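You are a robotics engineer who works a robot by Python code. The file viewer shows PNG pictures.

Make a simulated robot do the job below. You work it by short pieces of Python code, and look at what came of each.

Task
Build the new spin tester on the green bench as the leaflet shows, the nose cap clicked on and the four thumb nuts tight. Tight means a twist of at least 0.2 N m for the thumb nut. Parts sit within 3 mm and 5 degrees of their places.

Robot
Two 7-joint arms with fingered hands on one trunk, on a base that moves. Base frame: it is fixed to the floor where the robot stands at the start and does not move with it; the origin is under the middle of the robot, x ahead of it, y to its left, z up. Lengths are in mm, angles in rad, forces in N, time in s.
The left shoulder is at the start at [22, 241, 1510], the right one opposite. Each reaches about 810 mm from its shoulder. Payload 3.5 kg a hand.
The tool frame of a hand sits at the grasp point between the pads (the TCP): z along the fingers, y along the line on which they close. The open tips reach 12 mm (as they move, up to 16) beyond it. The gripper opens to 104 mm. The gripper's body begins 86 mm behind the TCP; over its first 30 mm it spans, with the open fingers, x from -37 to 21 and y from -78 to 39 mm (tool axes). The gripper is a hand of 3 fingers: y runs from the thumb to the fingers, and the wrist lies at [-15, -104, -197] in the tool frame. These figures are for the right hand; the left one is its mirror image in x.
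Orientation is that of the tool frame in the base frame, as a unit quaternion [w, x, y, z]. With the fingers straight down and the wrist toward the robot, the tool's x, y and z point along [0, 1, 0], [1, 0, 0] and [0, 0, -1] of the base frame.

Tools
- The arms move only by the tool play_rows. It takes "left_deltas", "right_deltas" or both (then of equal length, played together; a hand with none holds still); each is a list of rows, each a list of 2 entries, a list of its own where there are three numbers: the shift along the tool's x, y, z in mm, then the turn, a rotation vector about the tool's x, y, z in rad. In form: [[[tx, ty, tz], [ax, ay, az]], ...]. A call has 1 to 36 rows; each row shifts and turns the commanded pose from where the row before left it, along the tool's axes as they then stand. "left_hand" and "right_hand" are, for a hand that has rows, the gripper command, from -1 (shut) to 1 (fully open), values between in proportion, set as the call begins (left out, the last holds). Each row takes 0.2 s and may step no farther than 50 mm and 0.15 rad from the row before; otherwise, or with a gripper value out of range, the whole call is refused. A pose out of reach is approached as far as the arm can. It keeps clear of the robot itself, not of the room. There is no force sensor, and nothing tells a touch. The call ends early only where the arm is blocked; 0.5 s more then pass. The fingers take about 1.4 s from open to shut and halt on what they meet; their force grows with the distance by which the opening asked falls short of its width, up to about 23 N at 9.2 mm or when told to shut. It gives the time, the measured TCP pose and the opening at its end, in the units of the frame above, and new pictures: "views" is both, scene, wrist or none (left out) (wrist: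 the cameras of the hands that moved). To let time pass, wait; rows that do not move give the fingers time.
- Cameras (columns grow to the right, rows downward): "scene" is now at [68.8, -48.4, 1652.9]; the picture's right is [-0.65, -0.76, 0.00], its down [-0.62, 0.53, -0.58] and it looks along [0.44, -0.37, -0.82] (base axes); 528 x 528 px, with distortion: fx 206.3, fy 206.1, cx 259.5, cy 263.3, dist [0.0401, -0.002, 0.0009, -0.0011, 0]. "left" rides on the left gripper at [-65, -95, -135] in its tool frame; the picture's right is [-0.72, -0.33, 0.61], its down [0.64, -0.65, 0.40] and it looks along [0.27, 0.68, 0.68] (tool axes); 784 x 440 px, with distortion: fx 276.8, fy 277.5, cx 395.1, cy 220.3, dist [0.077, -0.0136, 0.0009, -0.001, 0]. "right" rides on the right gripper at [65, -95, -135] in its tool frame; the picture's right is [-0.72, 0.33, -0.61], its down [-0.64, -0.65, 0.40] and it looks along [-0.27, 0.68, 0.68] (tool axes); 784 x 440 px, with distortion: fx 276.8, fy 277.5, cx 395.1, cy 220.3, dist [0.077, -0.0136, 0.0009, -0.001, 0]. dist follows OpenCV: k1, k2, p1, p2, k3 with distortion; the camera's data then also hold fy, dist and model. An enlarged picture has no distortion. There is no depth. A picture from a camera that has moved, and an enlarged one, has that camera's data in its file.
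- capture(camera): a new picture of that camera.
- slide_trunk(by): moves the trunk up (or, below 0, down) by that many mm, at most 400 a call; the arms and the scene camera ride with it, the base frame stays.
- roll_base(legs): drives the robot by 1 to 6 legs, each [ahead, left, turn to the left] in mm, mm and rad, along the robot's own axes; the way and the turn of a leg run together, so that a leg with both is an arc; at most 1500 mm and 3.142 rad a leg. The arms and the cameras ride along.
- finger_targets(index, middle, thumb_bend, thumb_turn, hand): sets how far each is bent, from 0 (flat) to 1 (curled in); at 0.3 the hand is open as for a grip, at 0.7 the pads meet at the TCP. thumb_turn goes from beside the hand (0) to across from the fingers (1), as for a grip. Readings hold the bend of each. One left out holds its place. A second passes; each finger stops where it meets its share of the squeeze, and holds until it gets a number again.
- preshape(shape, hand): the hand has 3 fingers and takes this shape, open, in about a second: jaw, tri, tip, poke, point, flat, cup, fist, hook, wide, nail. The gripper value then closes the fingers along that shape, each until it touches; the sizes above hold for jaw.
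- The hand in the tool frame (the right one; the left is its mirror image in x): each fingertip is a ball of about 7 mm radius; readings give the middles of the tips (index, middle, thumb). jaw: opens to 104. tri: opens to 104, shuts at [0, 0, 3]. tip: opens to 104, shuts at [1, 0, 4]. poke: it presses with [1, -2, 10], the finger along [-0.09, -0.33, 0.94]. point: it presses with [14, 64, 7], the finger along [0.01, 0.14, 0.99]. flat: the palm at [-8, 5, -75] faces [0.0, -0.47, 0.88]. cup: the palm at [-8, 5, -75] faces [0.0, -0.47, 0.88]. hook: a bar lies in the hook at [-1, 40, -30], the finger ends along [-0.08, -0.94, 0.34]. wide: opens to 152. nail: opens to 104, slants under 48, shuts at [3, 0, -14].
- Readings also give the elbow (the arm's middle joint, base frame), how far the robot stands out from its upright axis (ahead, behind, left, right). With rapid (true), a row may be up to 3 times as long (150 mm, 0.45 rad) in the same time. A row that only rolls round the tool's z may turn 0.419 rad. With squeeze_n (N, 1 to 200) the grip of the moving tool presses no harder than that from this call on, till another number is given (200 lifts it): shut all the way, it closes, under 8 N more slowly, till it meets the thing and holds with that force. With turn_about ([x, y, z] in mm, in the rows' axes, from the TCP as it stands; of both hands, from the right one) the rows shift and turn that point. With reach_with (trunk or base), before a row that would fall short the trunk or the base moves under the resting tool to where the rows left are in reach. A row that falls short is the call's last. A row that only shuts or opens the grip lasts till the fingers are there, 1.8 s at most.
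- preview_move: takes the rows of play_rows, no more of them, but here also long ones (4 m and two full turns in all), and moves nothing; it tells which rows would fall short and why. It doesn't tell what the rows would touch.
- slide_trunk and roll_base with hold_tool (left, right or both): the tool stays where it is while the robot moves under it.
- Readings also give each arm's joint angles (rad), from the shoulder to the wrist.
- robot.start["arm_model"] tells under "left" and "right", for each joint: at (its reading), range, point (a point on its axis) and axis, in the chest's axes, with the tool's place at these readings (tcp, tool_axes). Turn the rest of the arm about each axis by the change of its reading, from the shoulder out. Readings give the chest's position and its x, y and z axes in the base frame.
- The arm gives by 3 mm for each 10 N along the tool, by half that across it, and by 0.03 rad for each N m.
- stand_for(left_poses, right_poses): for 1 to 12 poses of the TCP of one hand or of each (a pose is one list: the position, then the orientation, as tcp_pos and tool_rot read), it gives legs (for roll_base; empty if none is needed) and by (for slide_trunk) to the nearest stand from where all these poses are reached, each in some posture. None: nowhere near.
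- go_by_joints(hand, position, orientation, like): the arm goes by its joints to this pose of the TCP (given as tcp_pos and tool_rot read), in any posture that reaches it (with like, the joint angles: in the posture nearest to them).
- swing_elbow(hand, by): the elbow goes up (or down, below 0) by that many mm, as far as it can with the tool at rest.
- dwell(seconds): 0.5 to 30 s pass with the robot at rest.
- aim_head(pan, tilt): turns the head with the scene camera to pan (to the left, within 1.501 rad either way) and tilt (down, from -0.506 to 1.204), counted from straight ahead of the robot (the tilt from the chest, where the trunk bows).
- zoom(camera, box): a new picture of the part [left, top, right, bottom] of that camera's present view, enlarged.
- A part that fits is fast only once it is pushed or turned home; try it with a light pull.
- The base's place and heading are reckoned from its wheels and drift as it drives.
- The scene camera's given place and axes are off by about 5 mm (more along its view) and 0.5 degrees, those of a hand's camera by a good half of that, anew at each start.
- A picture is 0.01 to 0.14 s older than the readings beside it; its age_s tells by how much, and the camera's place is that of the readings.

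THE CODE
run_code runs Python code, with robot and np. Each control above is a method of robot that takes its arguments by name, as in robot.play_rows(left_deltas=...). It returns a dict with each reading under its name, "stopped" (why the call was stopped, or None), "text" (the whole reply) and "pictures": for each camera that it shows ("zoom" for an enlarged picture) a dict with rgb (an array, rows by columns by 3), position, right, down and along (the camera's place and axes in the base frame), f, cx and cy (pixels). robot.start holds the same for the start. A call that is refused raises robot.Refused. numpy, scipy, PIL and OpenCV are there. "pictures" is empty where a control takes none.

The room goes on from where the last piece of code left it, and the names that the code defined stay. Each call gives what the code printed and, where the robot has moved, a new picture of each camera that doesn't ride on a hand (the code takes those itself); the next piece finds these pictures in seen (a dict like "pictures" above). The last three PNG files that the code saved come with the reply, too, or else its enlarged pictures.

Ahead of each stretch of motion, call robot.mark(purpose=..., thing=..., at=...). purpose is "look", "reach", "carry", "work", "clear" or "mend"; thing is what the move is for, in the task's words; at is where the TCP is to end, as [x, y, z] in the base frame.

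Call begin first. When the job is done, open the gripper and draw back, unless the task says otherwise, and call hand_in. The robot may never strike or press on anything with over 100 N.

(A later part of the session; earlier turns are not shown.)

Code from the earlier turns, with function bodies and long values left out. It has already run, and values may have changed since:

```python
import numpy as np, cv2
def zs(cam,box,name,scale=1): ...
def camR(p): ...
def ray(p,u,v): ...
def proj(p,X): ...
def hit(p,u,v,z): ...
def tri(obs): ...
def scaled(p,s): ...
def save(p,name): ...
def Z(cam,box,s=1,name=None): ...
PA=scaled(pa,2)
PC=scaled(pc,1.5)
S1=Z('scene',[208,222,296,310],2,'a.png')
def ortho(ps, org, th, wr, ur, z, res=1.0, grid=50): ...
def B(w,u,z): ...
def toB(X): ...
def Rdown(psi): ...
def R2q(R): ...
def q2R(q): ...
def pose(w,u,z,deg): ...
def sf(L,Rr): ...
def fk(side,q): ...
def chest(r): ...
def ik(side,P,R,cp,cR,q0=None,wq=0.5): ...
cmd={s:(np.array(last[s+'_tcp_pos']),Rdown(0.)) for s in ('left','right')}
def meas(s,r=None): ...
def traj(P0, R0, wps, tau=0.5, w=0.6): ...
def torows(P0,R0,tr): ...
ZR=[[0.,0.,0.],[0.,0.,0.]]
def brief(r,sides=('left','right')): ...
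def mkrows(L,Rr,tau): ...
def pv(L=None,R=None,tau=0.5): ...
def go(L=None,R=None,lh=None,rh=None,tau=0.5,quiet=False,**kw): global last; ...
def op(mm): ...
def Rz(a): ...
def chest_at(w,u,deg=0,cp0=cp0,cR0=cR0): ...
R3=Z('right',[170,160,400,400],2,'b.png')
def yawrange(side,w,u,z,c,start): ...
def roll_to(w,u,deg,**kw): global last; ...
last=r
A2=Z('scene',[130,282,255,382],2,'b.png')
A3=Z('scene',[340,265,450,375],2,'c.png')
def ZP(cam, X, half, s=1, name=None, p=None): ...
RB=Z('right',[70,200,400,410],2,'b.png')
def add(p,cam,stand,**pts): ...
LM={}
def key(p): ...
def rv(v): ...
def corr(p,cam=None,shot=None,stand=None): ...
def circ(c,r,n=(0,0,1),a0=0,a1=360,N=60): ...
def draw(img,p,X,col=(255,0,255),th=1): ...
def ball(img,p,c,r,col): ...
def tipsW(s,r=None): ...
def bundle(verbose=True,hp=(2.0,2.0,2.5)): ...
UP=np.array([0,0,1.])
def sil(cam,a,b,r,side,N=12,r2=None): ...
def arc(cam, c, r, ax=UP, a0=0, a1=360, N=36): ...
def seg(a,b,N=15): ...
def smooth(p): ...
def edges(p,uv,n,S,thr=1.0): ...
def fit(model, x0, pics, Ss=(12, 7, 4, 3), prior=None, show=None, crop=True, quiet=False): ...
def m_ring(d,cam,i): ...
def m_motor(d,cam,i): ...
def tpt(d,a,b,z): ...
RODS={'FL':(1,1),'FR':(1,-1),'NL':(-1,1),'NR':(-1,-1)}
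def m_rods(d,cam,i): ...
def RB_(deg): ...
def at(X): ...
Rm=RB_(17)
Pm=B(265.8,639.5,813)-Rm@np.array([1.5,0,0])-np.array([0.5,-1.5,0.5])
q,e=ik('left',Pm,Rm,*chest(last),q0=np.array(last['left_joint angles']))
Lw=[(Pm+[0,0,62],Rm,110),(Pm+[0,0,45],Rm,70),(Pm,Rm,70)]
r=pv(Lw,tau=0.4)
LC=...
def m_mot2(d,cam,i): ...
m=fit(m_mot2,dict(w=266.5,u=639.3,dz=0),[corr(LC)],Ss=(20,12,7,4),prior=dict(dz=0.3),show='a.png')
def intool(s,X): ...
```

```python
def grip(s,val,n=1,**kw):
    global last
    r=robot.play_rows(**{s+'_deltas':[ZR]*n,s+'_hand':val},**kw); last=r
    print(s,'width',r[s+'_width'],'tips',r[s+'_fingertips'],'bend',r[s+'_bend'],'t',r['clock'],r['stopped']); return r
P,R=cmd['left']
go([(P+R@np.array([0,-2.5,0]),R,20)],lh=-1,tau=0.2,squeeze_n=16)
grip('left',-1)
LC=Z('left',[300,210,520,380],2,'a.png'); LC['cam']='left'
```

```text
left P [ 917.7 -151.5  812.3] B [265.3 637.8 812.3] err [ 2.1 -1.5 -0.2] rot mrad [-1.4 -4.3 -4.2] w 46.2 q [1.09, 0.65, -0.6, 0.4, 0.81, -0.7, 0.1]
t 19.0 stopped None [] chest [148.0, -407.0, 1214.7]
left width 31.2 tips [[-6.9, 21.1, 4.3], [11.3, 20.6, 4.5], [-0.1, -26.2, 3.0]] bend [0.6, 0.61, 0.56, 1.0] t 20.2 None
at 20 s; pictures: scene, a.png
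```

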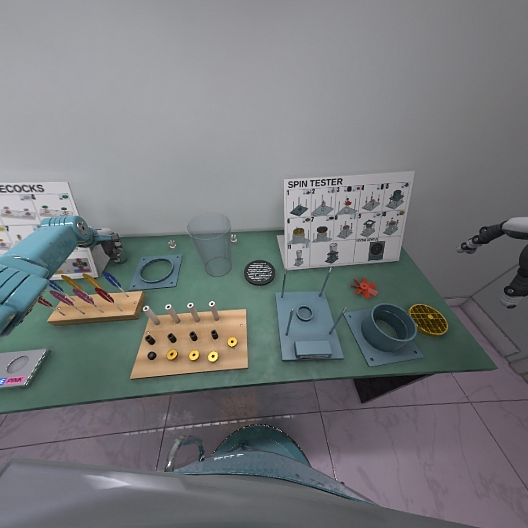

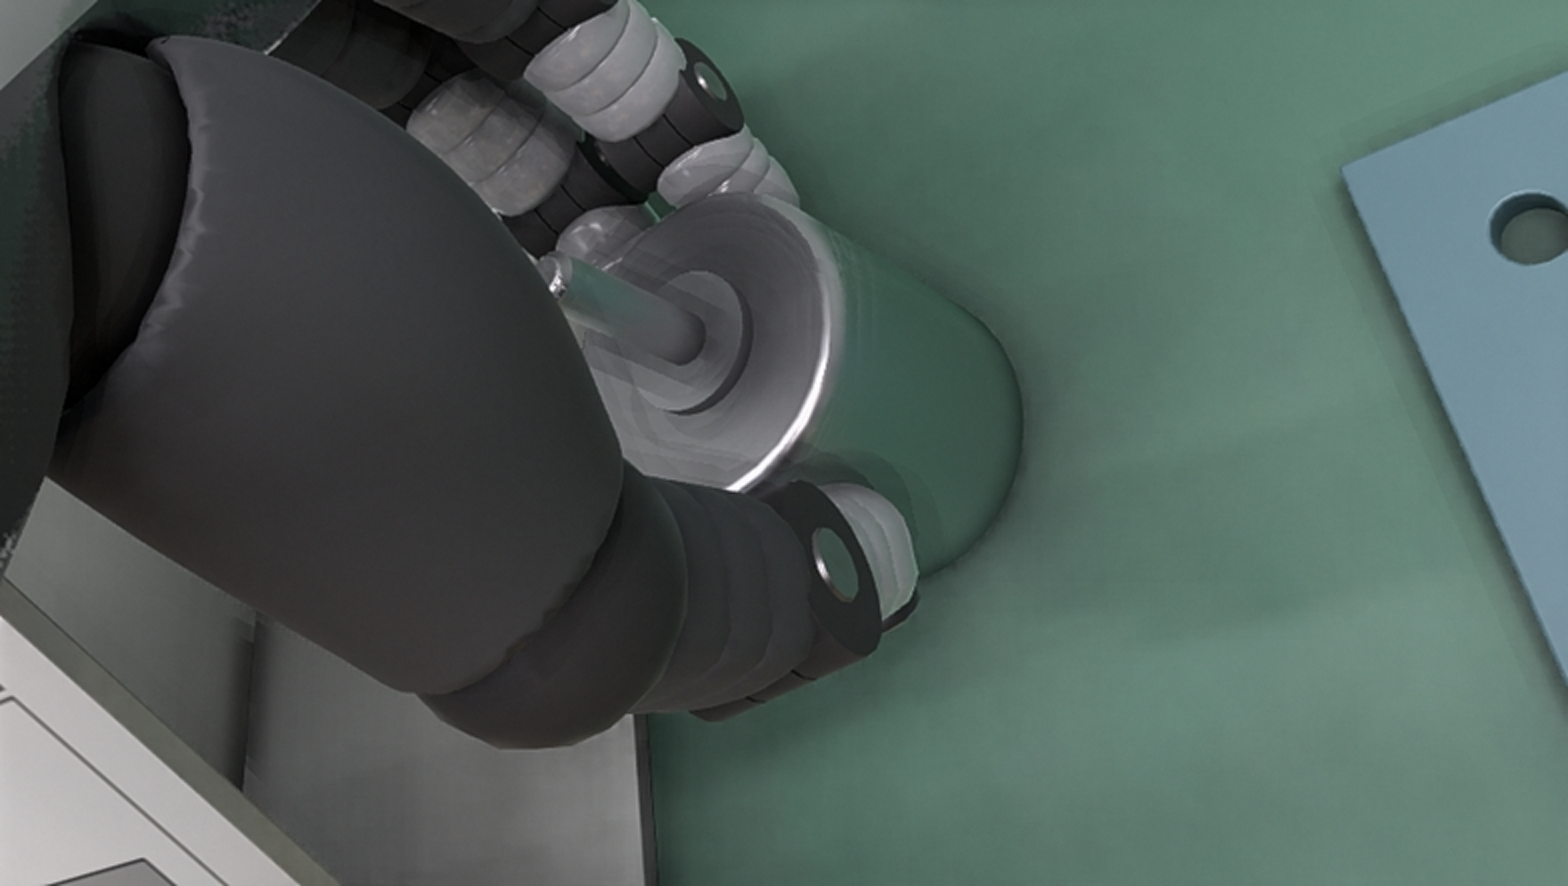

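```python
TY=-2.34; TC=np.array([-9.36,16.19])
def TP(a,b,z):
    y=np.radians(TY); return B(TC[0]+a*np.cos(y)-b*np.sin(y),TC[1]+a*np.sin(y)+b*np.cos(y),z)
P,R=cmd['left']; Rp=RB_(-90+TY); off=np.array([1.5,-1.5,0])
Ph=TP(0,0,848)-Rp@off
Lw=[(P+[0,0,50],R,110),(B(235,615,990),RB_(10),170),(B(40,380,1015),RB_(-35),240),(Ph+[0,0,160],Rp,240),(Ph+[0,0,60],Rp,140),(Ph,Rp,80)]
r=pv(Lw)
if 'every row' in r['text']:
    robot.mark(purpose='carry',thing='motor',at=at(TP(0,0,825)))
    go(Lw)
    S=Z('scene',[262,255,362,355],2,'a.png'); S['cam']='scene'
    Rr=ZP('right',TP(0,0,830),130,2,'b.png')
    Ll=Z('left',[300,210,540,400],2,'c.png'); Ll['cam']='left'
```

```text
31 rows: every row is in reach
left fingertips at the last pose, as now bent (base frame): [[465.0, -690.0, 843.0], [482.0, -695.0, 843.0], [486.0, -648.0, 844.0]]
left P [ 477.9 -672.7  846.1] B [-11.6  14.6 846.1] err [-0.7  0.1 -1.9] rot mrad [-2.9 -5.6 -3.8] w 28.7 q [1.0, 0.1, -1.14, 1.38, 1.07, -1.11, -0.42]
t 26.7 stopped None [] chest [148.5, -407.0, 1211.7]
at 27 s; pictures: scene, a.png, b.png, c.png
```

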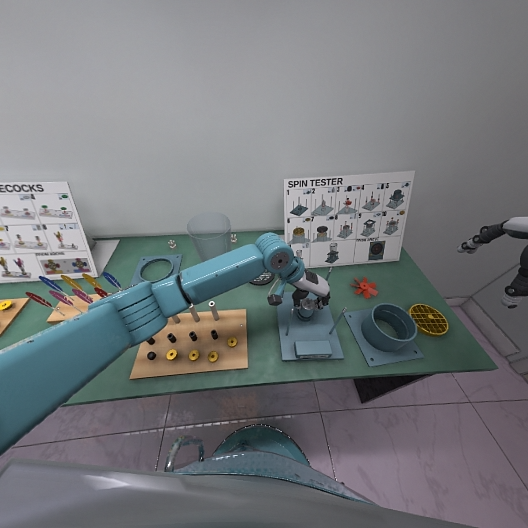

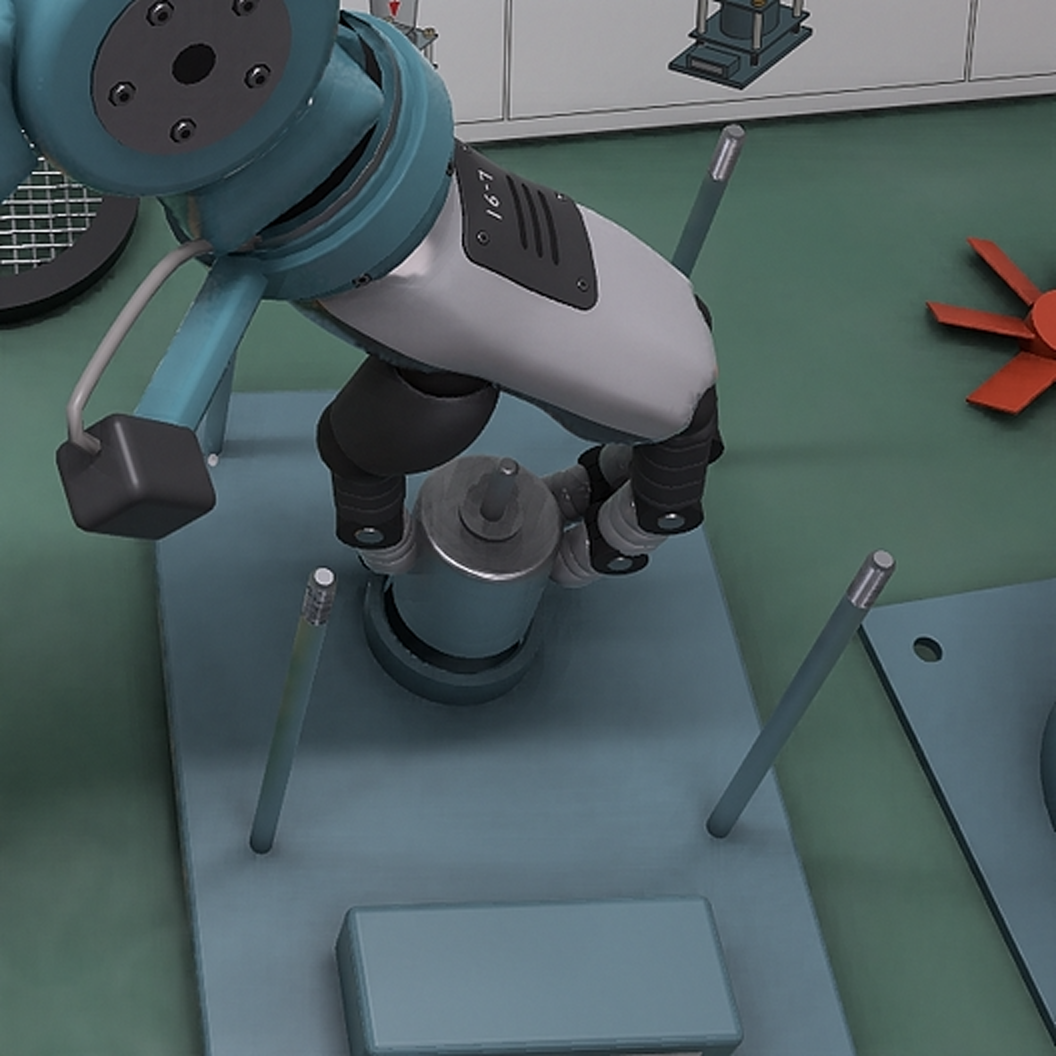

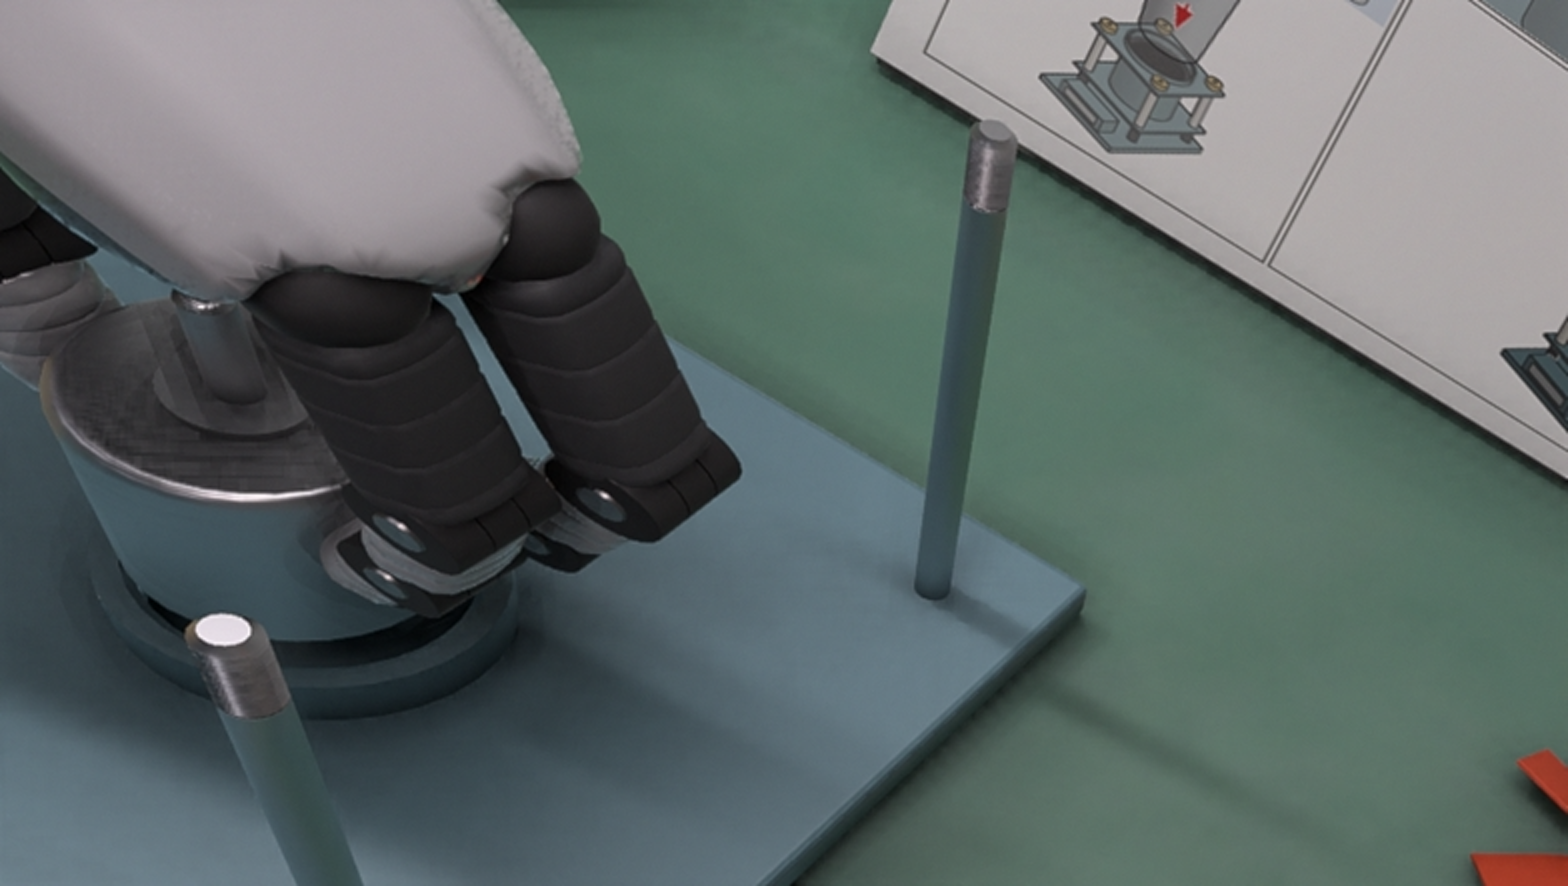

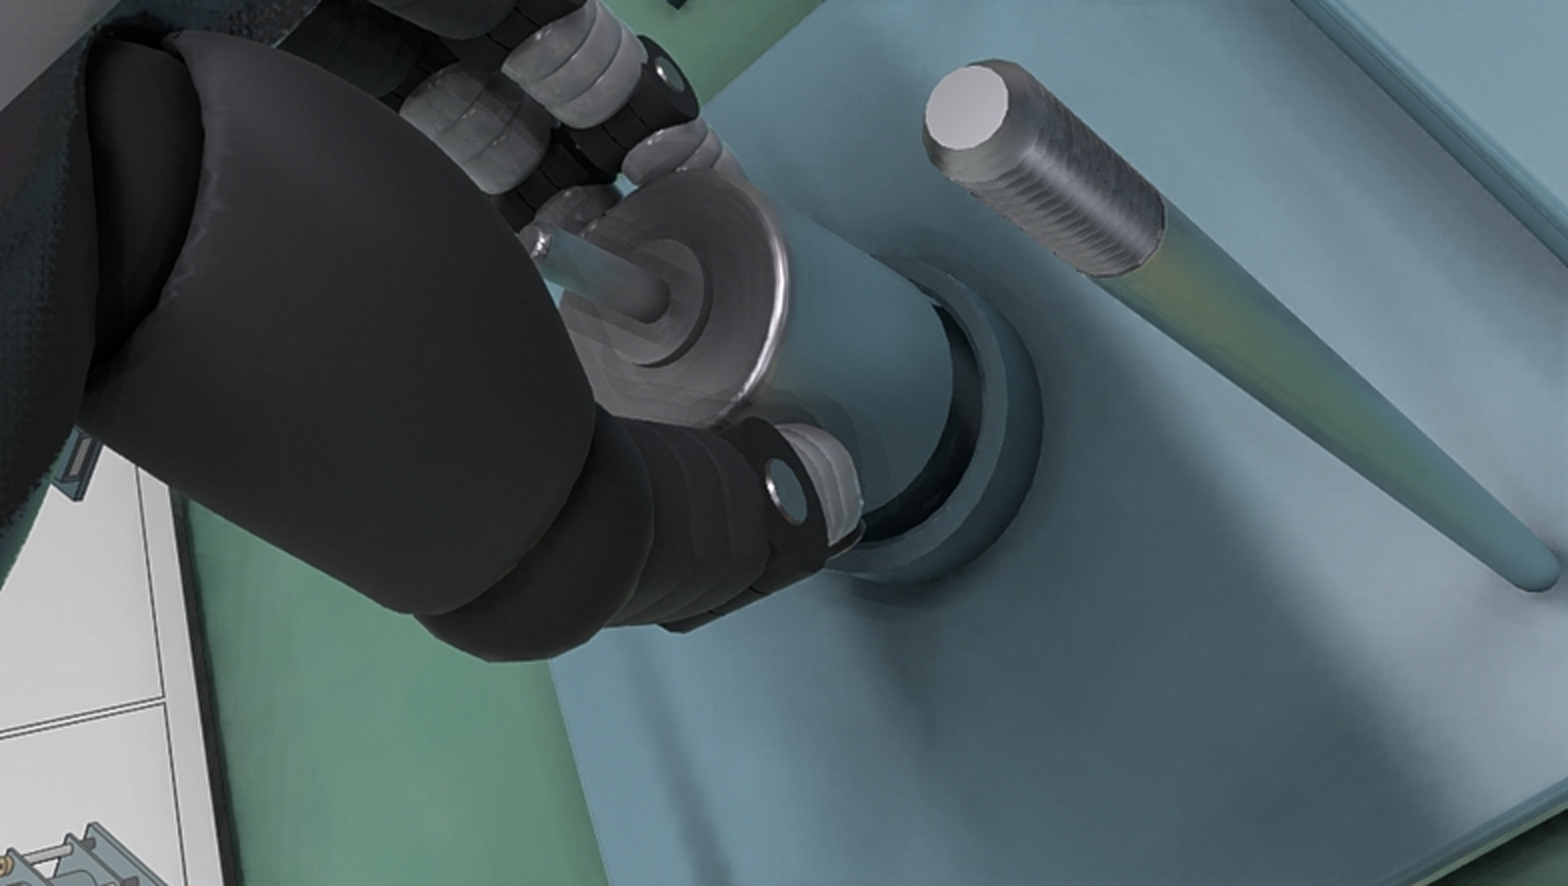

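```python
ST=dict(zlo=800,ring=True)
def m_static(cam):
    out=[]
    for a,b in RODS.values():
        out+=[sil(cam,TP(a*59.94,b*59.94,ST['zlo']),TP(a*59.94,b*59.94,929.5),2.93,s,14) for s in (-1,1)]
        if ST.get('tips',True): out+=[arc(cam,TP(a*59.94,b*59.94,932.4),2.0,UP,0,330,12)]
    if ST['ring']: out+=[arc(cam,TP(0,0,804.27),23.93,UP,-90,90,16),arc(cam,TP(0,0,792.6),23.93,UP,-70,70,12)]
    for f in ST.get('more',[]): out+=f(cam)
    return out
def reg(p,model=m_static,Ss=(16,10,6,4,3),show=None,st=1.0,sr=2.5,quiet=False,raw=False):
    q=p if raw else corr(p); c0=q['position']
    def mv(d): return rv(np.array([d['a'],d['b'],d['c']])/1000),np.array([d['x'],d['y'],d['z']])
    def m(d,cam,i):
        R,t=mv(d); return [(c-c0-t)@R+c0 for c in model(c0+t)]
    d=fit(m,dict(x=0,y=0,z=0,a=0,b=0,c=0),[q],Ss=Ss,prior=dict(x=st,y=st,z=st,a=sr,b=sr,c=sr),show=show,quiet=quiet)
    R,t=mv(d); q=dict(q); q.update(position=c0+t,right=R@q['right'],down=R@q['down'],along=R@q['along']); return q
def axis(d): 
    v=B(d.get('tw',0)/1000,d.get('tu',0)/1000,1)-B(0,0,0); return v/np.linalg.norm(v)
Sg,Rg,Lg=reg(S),reg(Rr),reg(Ll,Ss=(30,20,12,6,4,3))
def m_mot3(d,cam,i):
    ax=axis(d); P=lambda h:TP(d['a'],d['b'],d['z'])+ax*h
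    return [sil(cam,P(3),P(37),19,s) for s in (-1,1)]+[arc(cam,P(0.3),18.9,ax,-80,80,20)]+[sil(cam,P(45),P(61),2.9,s,8) for s in (-1,1)]
m=fit(m_mot3,dict(a=0,b=0,z=813,tw=0,tu=0),[Sg,Rg],Ss=(14,10,7,4,3),prior=dict(tw=30,tu=30),show='a.png')
m=fit(m_mot3,m,[Lg,Sg,Rg],Ss=(7,4,3),prior=dict(tw=30,tu=30))
fit(m_mot3,m,[Lg],Ss=(3,),prior={k:1e-3 for k in m},show='b.png');
```

```text
{'x': (-0.25, 0.3), 'y': (0.49, 0.32), 'z': (-1.22, 0.25), 'a': (-1.15, 0.59), 'b': (-1.07, 0.54), 'c': (-0.53, 0.43)} inl 141 / 188
{'x': (0.24, 0.15), 'y': (-0.25, 0.14), 'z': (-0.34, 0.15), 'a': (-0.93, 0.37), 'b': (-1.33, 0.43), 'c': (-0.95, 0.4)} inl 89 / 188
{'x': (-0.11, 0.04), 'y': (1.24, 0.15), 'z': (-0.39, 0.18), 'a': (-0.96, 0.41), 'b': (0.02, 0.3), 'c': (1.03, 0.6)} inl 65 / 188
{'a': (-1.51, 0.06), 'b': (-0.02, 0.06), 'z': (813.04, 0.13), 'tw': (-3.68, 1.77), 'tu': (-4.25, 1.67)} inl 84 / 120
{'a': (-1.33, 0.04), 'b': (-0.05, 0.04), 'z': (813.06, 0.08), 'tw': (-14.92, 1.13), 'tu': (0.76, 1.27)} inl 121 / 180
{'a': (-1.33, 0.0), 'b': (-0.05, 0.0), 'z': (813.06, 0.0), 'tw': (-14.92, 0.0), 'tu': (0.76, 0.0)} inl 39 / 60
at 27 s; pictures: a.png, b.png
```

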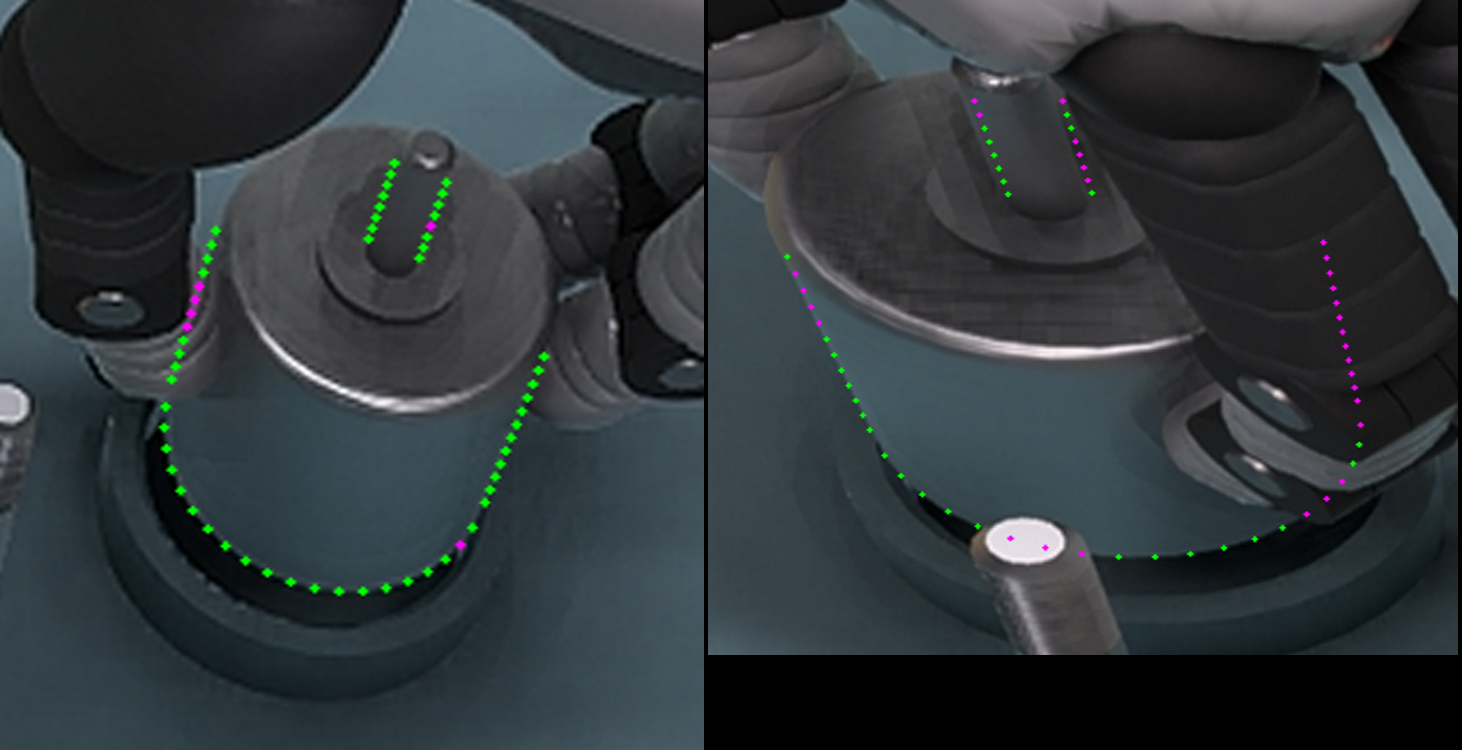

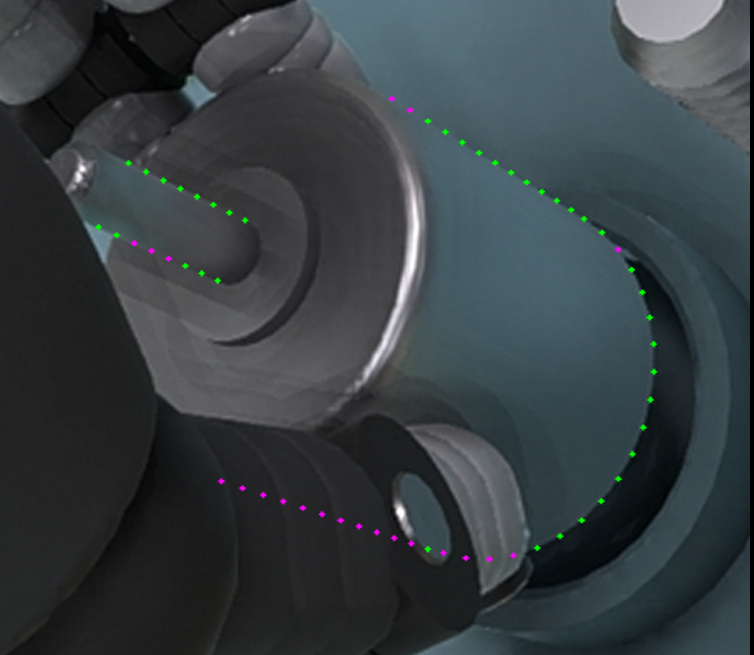

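```python
def dT(a,b,z): return TP(a,b,z)-TP(0,0,0)
P,R=cmd['left']
go([(P+dT(1.4,0,-4),R,20),(P+dT(1.4,0,-21.5),R,22)],tau=0.3)
def snapS(X=None,half=44,name=None):
    p=ZP('scene',TP(0,0,850) if X is None else X,half,2,name); return p
def snapH(s,X=None,half=120,name=None):
    return ZP(s,meas(s)[0] if X is None else X,half,2,name)
Sg=reg(snapS(half=50),quiet=True); Rg=reg(snapH('right',TP(0,0,830),130),quiet=True)
m=fit(m_mot3,dict(a=0,b=0,z=792.6,tw=0,tu=0),[Sg,Rg],Ss=(10,7,4,3),prior=dict(tw=30,tu=30),show='a.png')
```

```text
left P [ 479.8 -672.5  826.3] B [ -9.9  15.4 826.3] err [-0.2  0.7 -0.2] rot mrad [-2.9 -5.6 -3.8] w 28.8 q [0.98, 0.09, -1.15, 1.32, 1.06, -1.06, -0.46]
t 28.4 stopped None [] chest [148.4, -406.9, 1211.7]
{'a': (-0.46, 0.07), 'b': (-0.23, 0.07), 'z': (794.99, 0.17), 'tw': (9.45, 2.08), 'tu': (8.61, 1.99)} inl 70 / 120
at 28 s; pictures: scene, a.png
```

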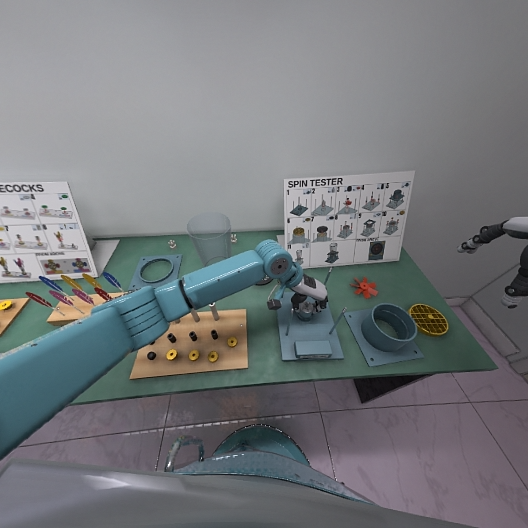

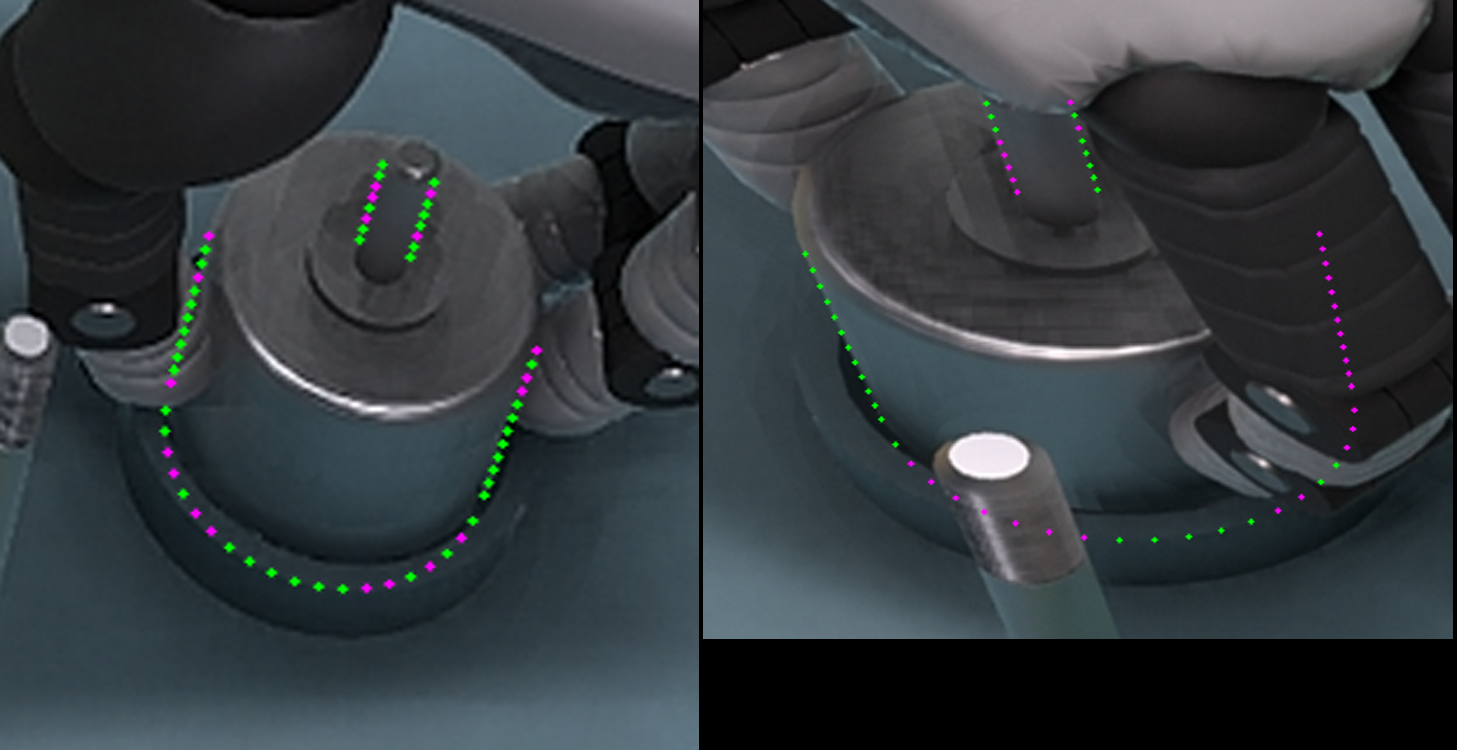

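```python
rb=[(839,87),(850,113),(870,22),(890,14),(957,0),(988,12),(1048,41),(1058,80),(1077,124),(1060,162),(1026,192),(984,211),(923,191),(882,179)]
a3=[(111,182),(122,201),(148,124),(168,124),(247,112),(279,142),(351,169),(359,218),(380,260),(355,301),(309,313),(257,327),(192,283),(147,271)]
fc=toB(LM['fan'])
for a,b in zip(rb,a3):
    X,e=tri([(corr(RB),*a),(corr(A3),*b)]); d=toB(X)-fc; print('r %.1f ang %.1f z %.1f'%(np.hypot(*d[:2]),np.degrees(np.arctan2(d[1],d[0])),toB(X)[2]),e)
def m_hub(d,cam,i):
    c=B(d['w'],d['u'],d['z']); return [arc(cam,c,d['r']),arc(cam,c,d['ri'],N=20)]
hub=fit(m_hub,dict(w=77.1,u=-200.8,z=791.4,r=13,ri=3.3),[corr(RB),corr(A3)],show='a.png')
def m_cap(d,cam,i):
    P=lambda z:B(d['w'],d['u'],z)
    return [sil(cam,P(786),P(d['zt']-3),d['r'],s,8) for s in (-1,1)]+[arc(cam,P(784.6),d['r'],UP,-80,80,16),arc(cam,P(d['zt']-2),d['r']-0.5,UP,110,250,16)]
print(toB(tri([(corr(A2),187,724),(corr(R3),586,286),(corr(S1),281,778)])[0]))
cap=fit(m_cap,dict(w=-93,u=434,r=9,zt=800),[corr(A2),corr(R3)],show='b.png')
fit(m_cap,cap,[corr(PC),corr(PA)],show='c.png');
```

```text
r 41.2 ang 93.4 z 785.0 [15.9 15.9]
r 33.5 ang 95.3 z 773.7 [16.2 16.2]
r 43.0 ang 91.0 z 822.2 [11.4 11.4]
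r 38.6 ang 90.3 z 826.0 [8.2 8.2]
r 23.6 ang 98.7 z 846.2 [1.3 1.3]
r 14.0 ang 112.9 z 841.7 [4.6 4.6]
r 13.1 ang -143.4 z 842.0 [10.5 10.5]
r 22.6 ang -116.7 z 818.6 [13.6 13.6]
r 38.8 ang -103.8 z 794.4 [15.6 15.6]
r 46.5 ang -95.3 z 757.9 [14.3 14.3]
r 47.0 ang -86.5 z 725.0 [7.1 7.1]
r 39.4 ang -82.8 z 701.4 [0.9 0.9]
r 9.1 ang -83.3 z 722.5 [9.6 9.6]
r 8.4 ang 95.1 z 728.1 [13.8 13.8]
{'w': (77.04, 0.13), 'u': (-200.94, 0.09), 'z': (791.29, 0.19), 'r': (14.0, 0.05), 'ri': (3.02, 0.06)} inl 112 / 112
[-92.2 431.9 791.7]
{'w': (-91.82, 0.08), 'u': (432.26, 0.09), 'r': (8.62, 0.06), 'zt': (800.01, 0.33)} inl 89 / 96
{'w': (-90.95, 0.15), 'u': (432.21, 0.07), 'r': (8.44, 0.07), 'zt': (800.17, 0.25)} inl 90 / 96
at 28 s; pictures: a.png, b.png, c.png
```

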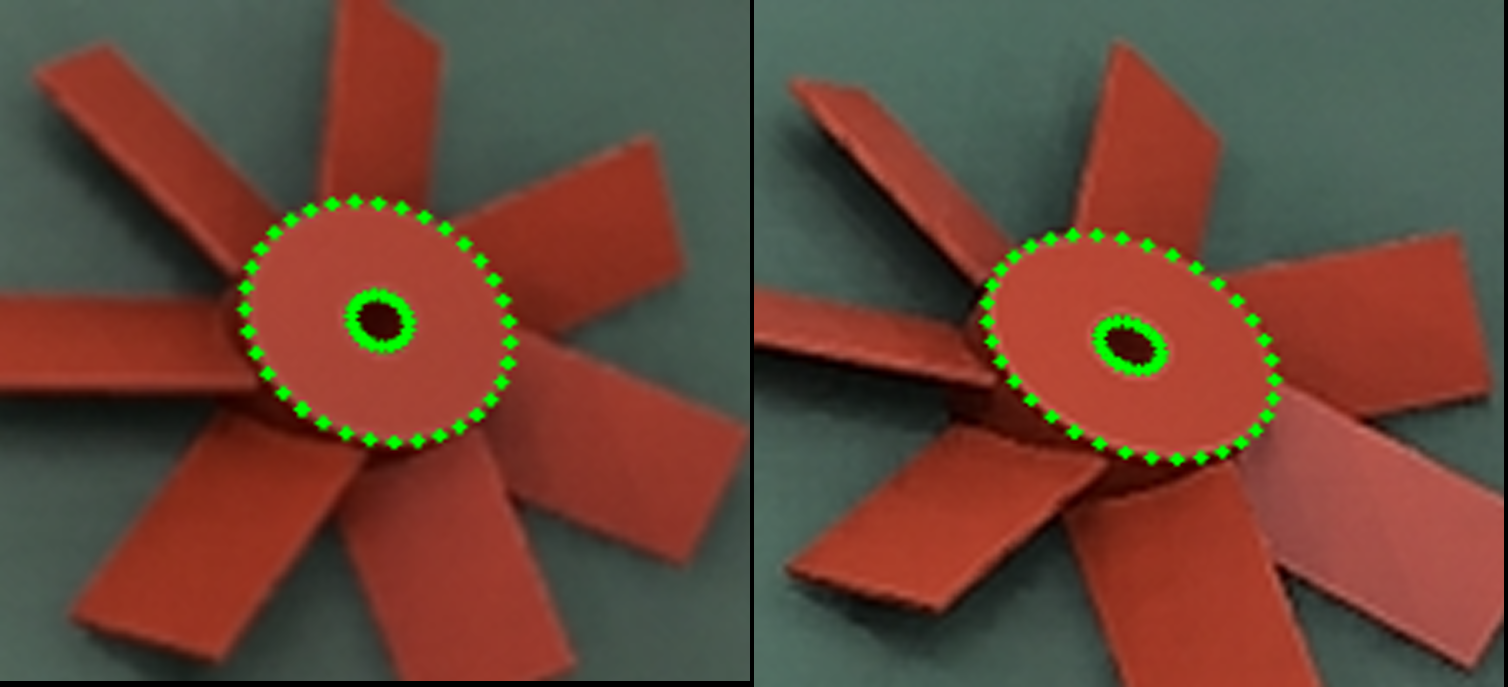

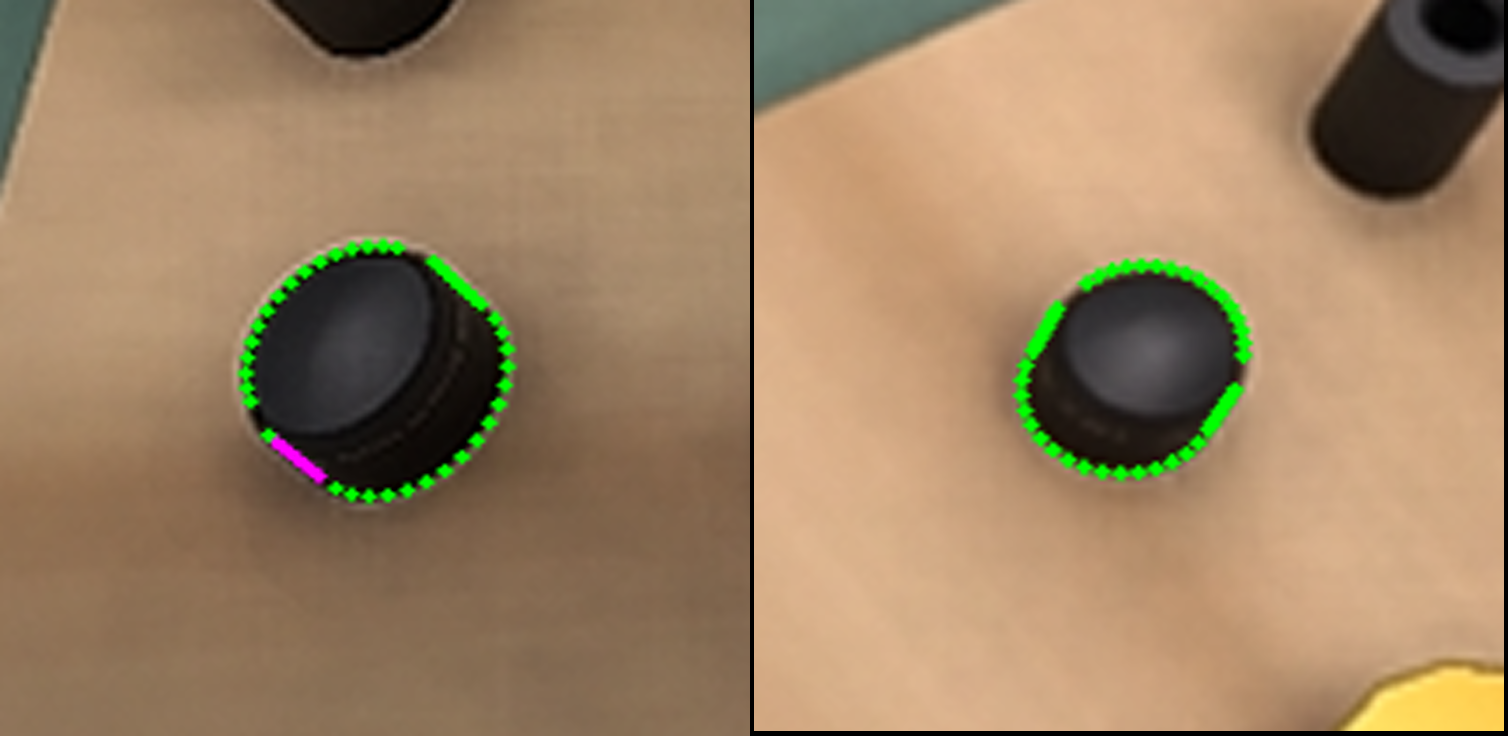

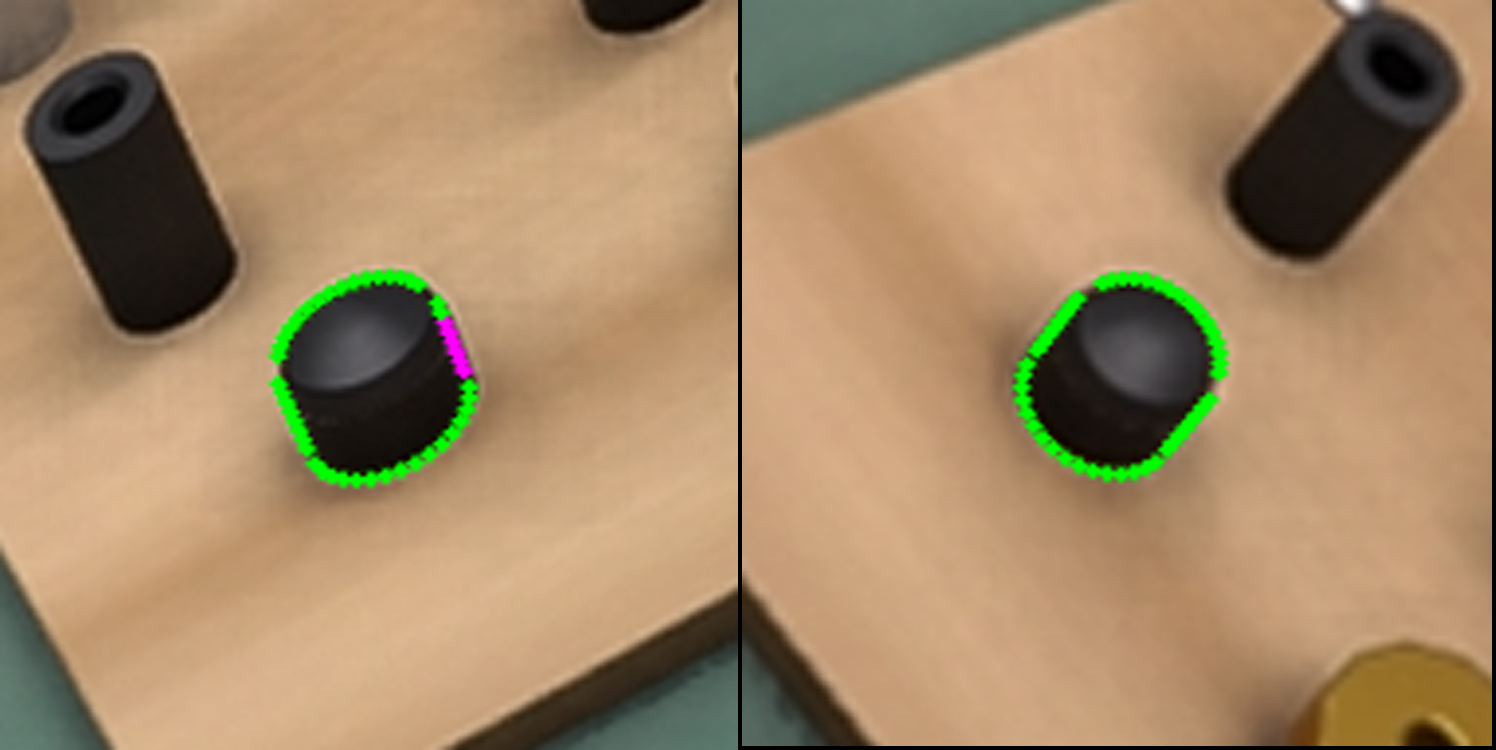

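```python
for sh in (2,-2):
    print(sh)
    for a,b in zip(rb,a3[sh:]+a3[:sh]):
        X,e=tri([(corr(RB),*a),(corr(A3),*b)]); d=toB(X)-fc; print('  r %.1f ang %.1f z %.1f e %.1f'%(np.hypot(*d[:2]),np.degrees(np.arctan2(d[1],d[0])),toB(X)[2],e[0]),end=';')
    print()
Lf=ZP('right',B(230,-290,830),45,2,'a.png')
```

```text
2
  r 47.0 ang 110.7 z 825.5 e 23.1;  r 43.9 ang 119.5 z 827.9 e 25.7;  r 53.9 ang 127.5 z 872.1 e 10.0;  r 53.6 ang 134.3 z 874.8 e 2.6;  r 49.9 ang 149.1 z 886.3 e 8.6;  r 44.7 ang 157.7 z 872.9 e 16.7;  r 34.5 ang -175.5 z 852.2 e 24.5;  r 27.8 ang -141.8 z 812.4 e 26.9;  r 47.7 ang -73.2 z 740.9 e 24.6;  r 74.7 ang -57.0 z 673.4 e 18.0;  r 91.3 ang -45.0 z 630.6 e 2.6;  r 74.8 ang -39.8 z 631.2 e 15.0;  r 25.2 ang -3.4 z 719.7 e 31.7;  r 15.0 ang 74.8 z 746.0 e 26.8;
-2
  r 49.9 ang 130.9 z 802.0 e 2.9;  r 32.6 ang 112.2 z 765.2 e 3.8;  r 43.2 ang 74.6 z 786.6 e 3.1;  r 39.5 ang 69.8 z 782.7 e 3.2;  r 41.3 ang 29.5 z 788.1 e 1.4;  r 43.5 ang 10.3 z 779.8 e 0.3;  r 42.7 ang -22.6 z 788.7 e 0.2;  r 42.5 ang -41.6 z 780.1 e 0.3;  r 41.9 ang -74.5 z 791.2 e 0.0;  r 43.6 ang -89.9 z 778.2 e 0.4;  r 42.5 ang -124.6 z 789.4 e 0.3;  r 42.7 ang -141.9 z 779.7 e 0.1;  r 42.1 ang -175.5 z 788.5 e 0.1;  r 41.4 ang 166.6 z 778.7 e 0.0;
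at 28 s; pictures: a.png
```

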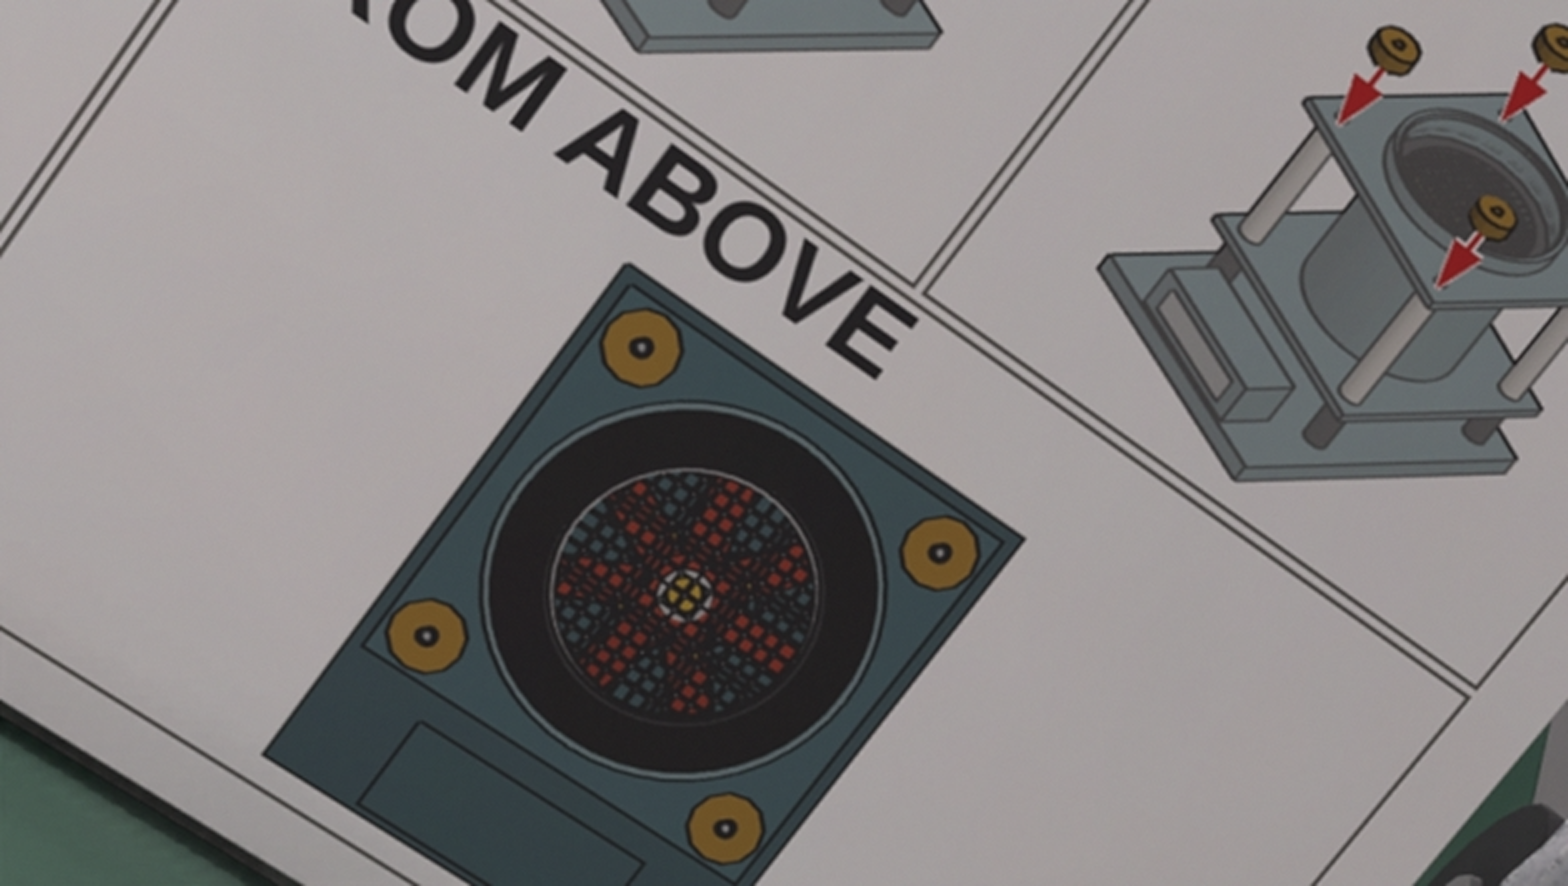

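```python
Sg0,Rg0=reg(S,quiet=True),reg(Rr,quiet=True)
P0=np.array([477.9,-672.7,846.1]); R0=Rp
for n,ob in dict(thumbpin=[(Sg0,368,535),(Lg,787,490)],idx_dist=[(Sg0,620,563),(Rg0,385,582),(Lg,668,75)],idx_mid=[(Sg0,672,520),(Rg0,399,532)]).items():
    X,e=tri(ob); print(n,R0.T@(X-P0),e)
c=chest(last)
print('left yaw range at cap',yawrange('left',-91.6,432,797,c,-20),'b1',yawrange('left',-55,442,810,c,-20),'b4',yawrange('left',-55,275,810,c,-20))
print('right at fan',yawrange('right',77,-201,795,c,30),'ring',yawrange('right',-9,16,851,c,30))
```

```text
thumbpin [ -8.6 -35.3 -16.5] [0.1 0.1]
idx_dist [-14.1  28.9  -8.3] [0.1 0.2 0.2]
idx_mid [-16.7  35.7 -33.3] [0.1 0.1]
left yaw range at cap [-240, 100] b1 [-240, 100] b4 [-240, 70]
right at fan [-120, 70] ring [-70, 210]
at 28 s; pictures: none, as the robot has not moved
```

```python
def mkrows(L,Rr,tau,wait=(0,0)):
    rows={};ends={}
    for s,w,k in (('left',L,wait[0]),('right',Rr,wait[1])):
        if w is not None:
            tr=[cmd[s]]*k+(traj(*cmd[s],w,tau) if len(w) else [cmd[s]]); rows[s]=torows(*cmd[s],tr); ends[s]=tr
    n=max(len(v) for v in rows.values())
    for s in rows: ends[s]=ends[s]+[ends[s][-1]]*(n-len(rows[s])); rows[s]=rows[s]+[ZR]*(n-len(rows[s]))
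    return rows,ends,n
def pv(L=None,R=None,tau=0.5,wait=(0,0)):
    rows,ends,n=mkrows(L,R,tau,wait)
    if n>36:
        rows={s:torows(*cmd[s],ends[s][1::2]+[ends[s][-1]]) for s in rows}
    r=robot.preview_move(**{s+'_deltas':rows[s] for s in rows}); t=r['text'].split('\n'); print(n,'rows:',[l for l in t if 'fingertips' not in l]); return 'every row' in r['text']
def go(L=None,R=None,lh=None,rh=None,tau=0.5,quiet=False,wait=(0,0),check=True,**kw):
    global last
    if check and not pv(L,R,tau,wait): raise RuntimeError('not in reach; nothing moved')
    rows,ends,n=mkrows(L,R,tau,wait)
    for i in range(0,n,36):
        a={s+'_deltas':rows[s][i:i+36] for s in rows}
        if i==0:
            if lh is not None: a['left_hand']=lh
            if rh is not None: a['right_hand']=rh
        r=robot.play_rows(**a,**kw); last=r
        for s in rows: cmd[s]=ends[s][min(i+36,n)-1]
        if r['stopped'] or 'out of reach' in r['text']:
            print('!!!',r['text']); raise RuntimeError('stopped')
    if not quiet: brief(r,list(rows))
    return r
P,R=cmd['left']
Rc=RB_(-75); Pc=B(-91.6,432.2,798)-Rc@np.array([1.8,-1,0])
Rf=RB_(37.5); Pf=B(77.0,-200.9,794.5)-Rf@np.array([-2,-0.5,0])
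Lw=[(P+[0,0,50],R,110),(P+[0,0,150],R,200),(B(-50,200,985),RB_(-85),230),(Pc+[0,0,120],Rc,230),(Pc+[0,0,30],Rc,130)]
Rw=[(Pf+[0,0,130],Rf,150,0.5),(Pf+[0,0,22],Rf,110)]
robot.mark(purpose='reach',thing='fan (right hand) and nose cap (left hand)',at=at(Pf))
go(Lw,Rw,lh=op(52),rh=op(36),wait=(3,3))
Rr=snapH('right',B(77,-201,791),90,'a.png'); S=snapS(B(77,-201,800),44,'b.png'); Ll=snapH('left',B(-91.6,432,795),110,'c.png')
```

```text
24 rows: ['every row is in reach']
left P [ 518.1 -251.5  826.3] B [-90.5 430.3 826.3] err [ 2.3 -1.1 -1.7] rot mrad [ 0.   0.  -3.1] w 51.6 q [0.26, 1.53, -0.84, 2.15, 1.63, -0.48, -0.81]
right P [ 501.  -902.8  817.5] B [  74.7 -199.9  817.5] err [-1.7 -0.4  1. ] rot mrad [-4.4  0.6 -4.8] w 35.1 q [0.77, 0.56, -0.44, 1.17, 1.13, -1.16, -0.78]
t 35.0 stopped None [] chest [148.0, -406.1, 1211.7]
at 35 s; pictures: scene, a.png, b.png, c.png
```

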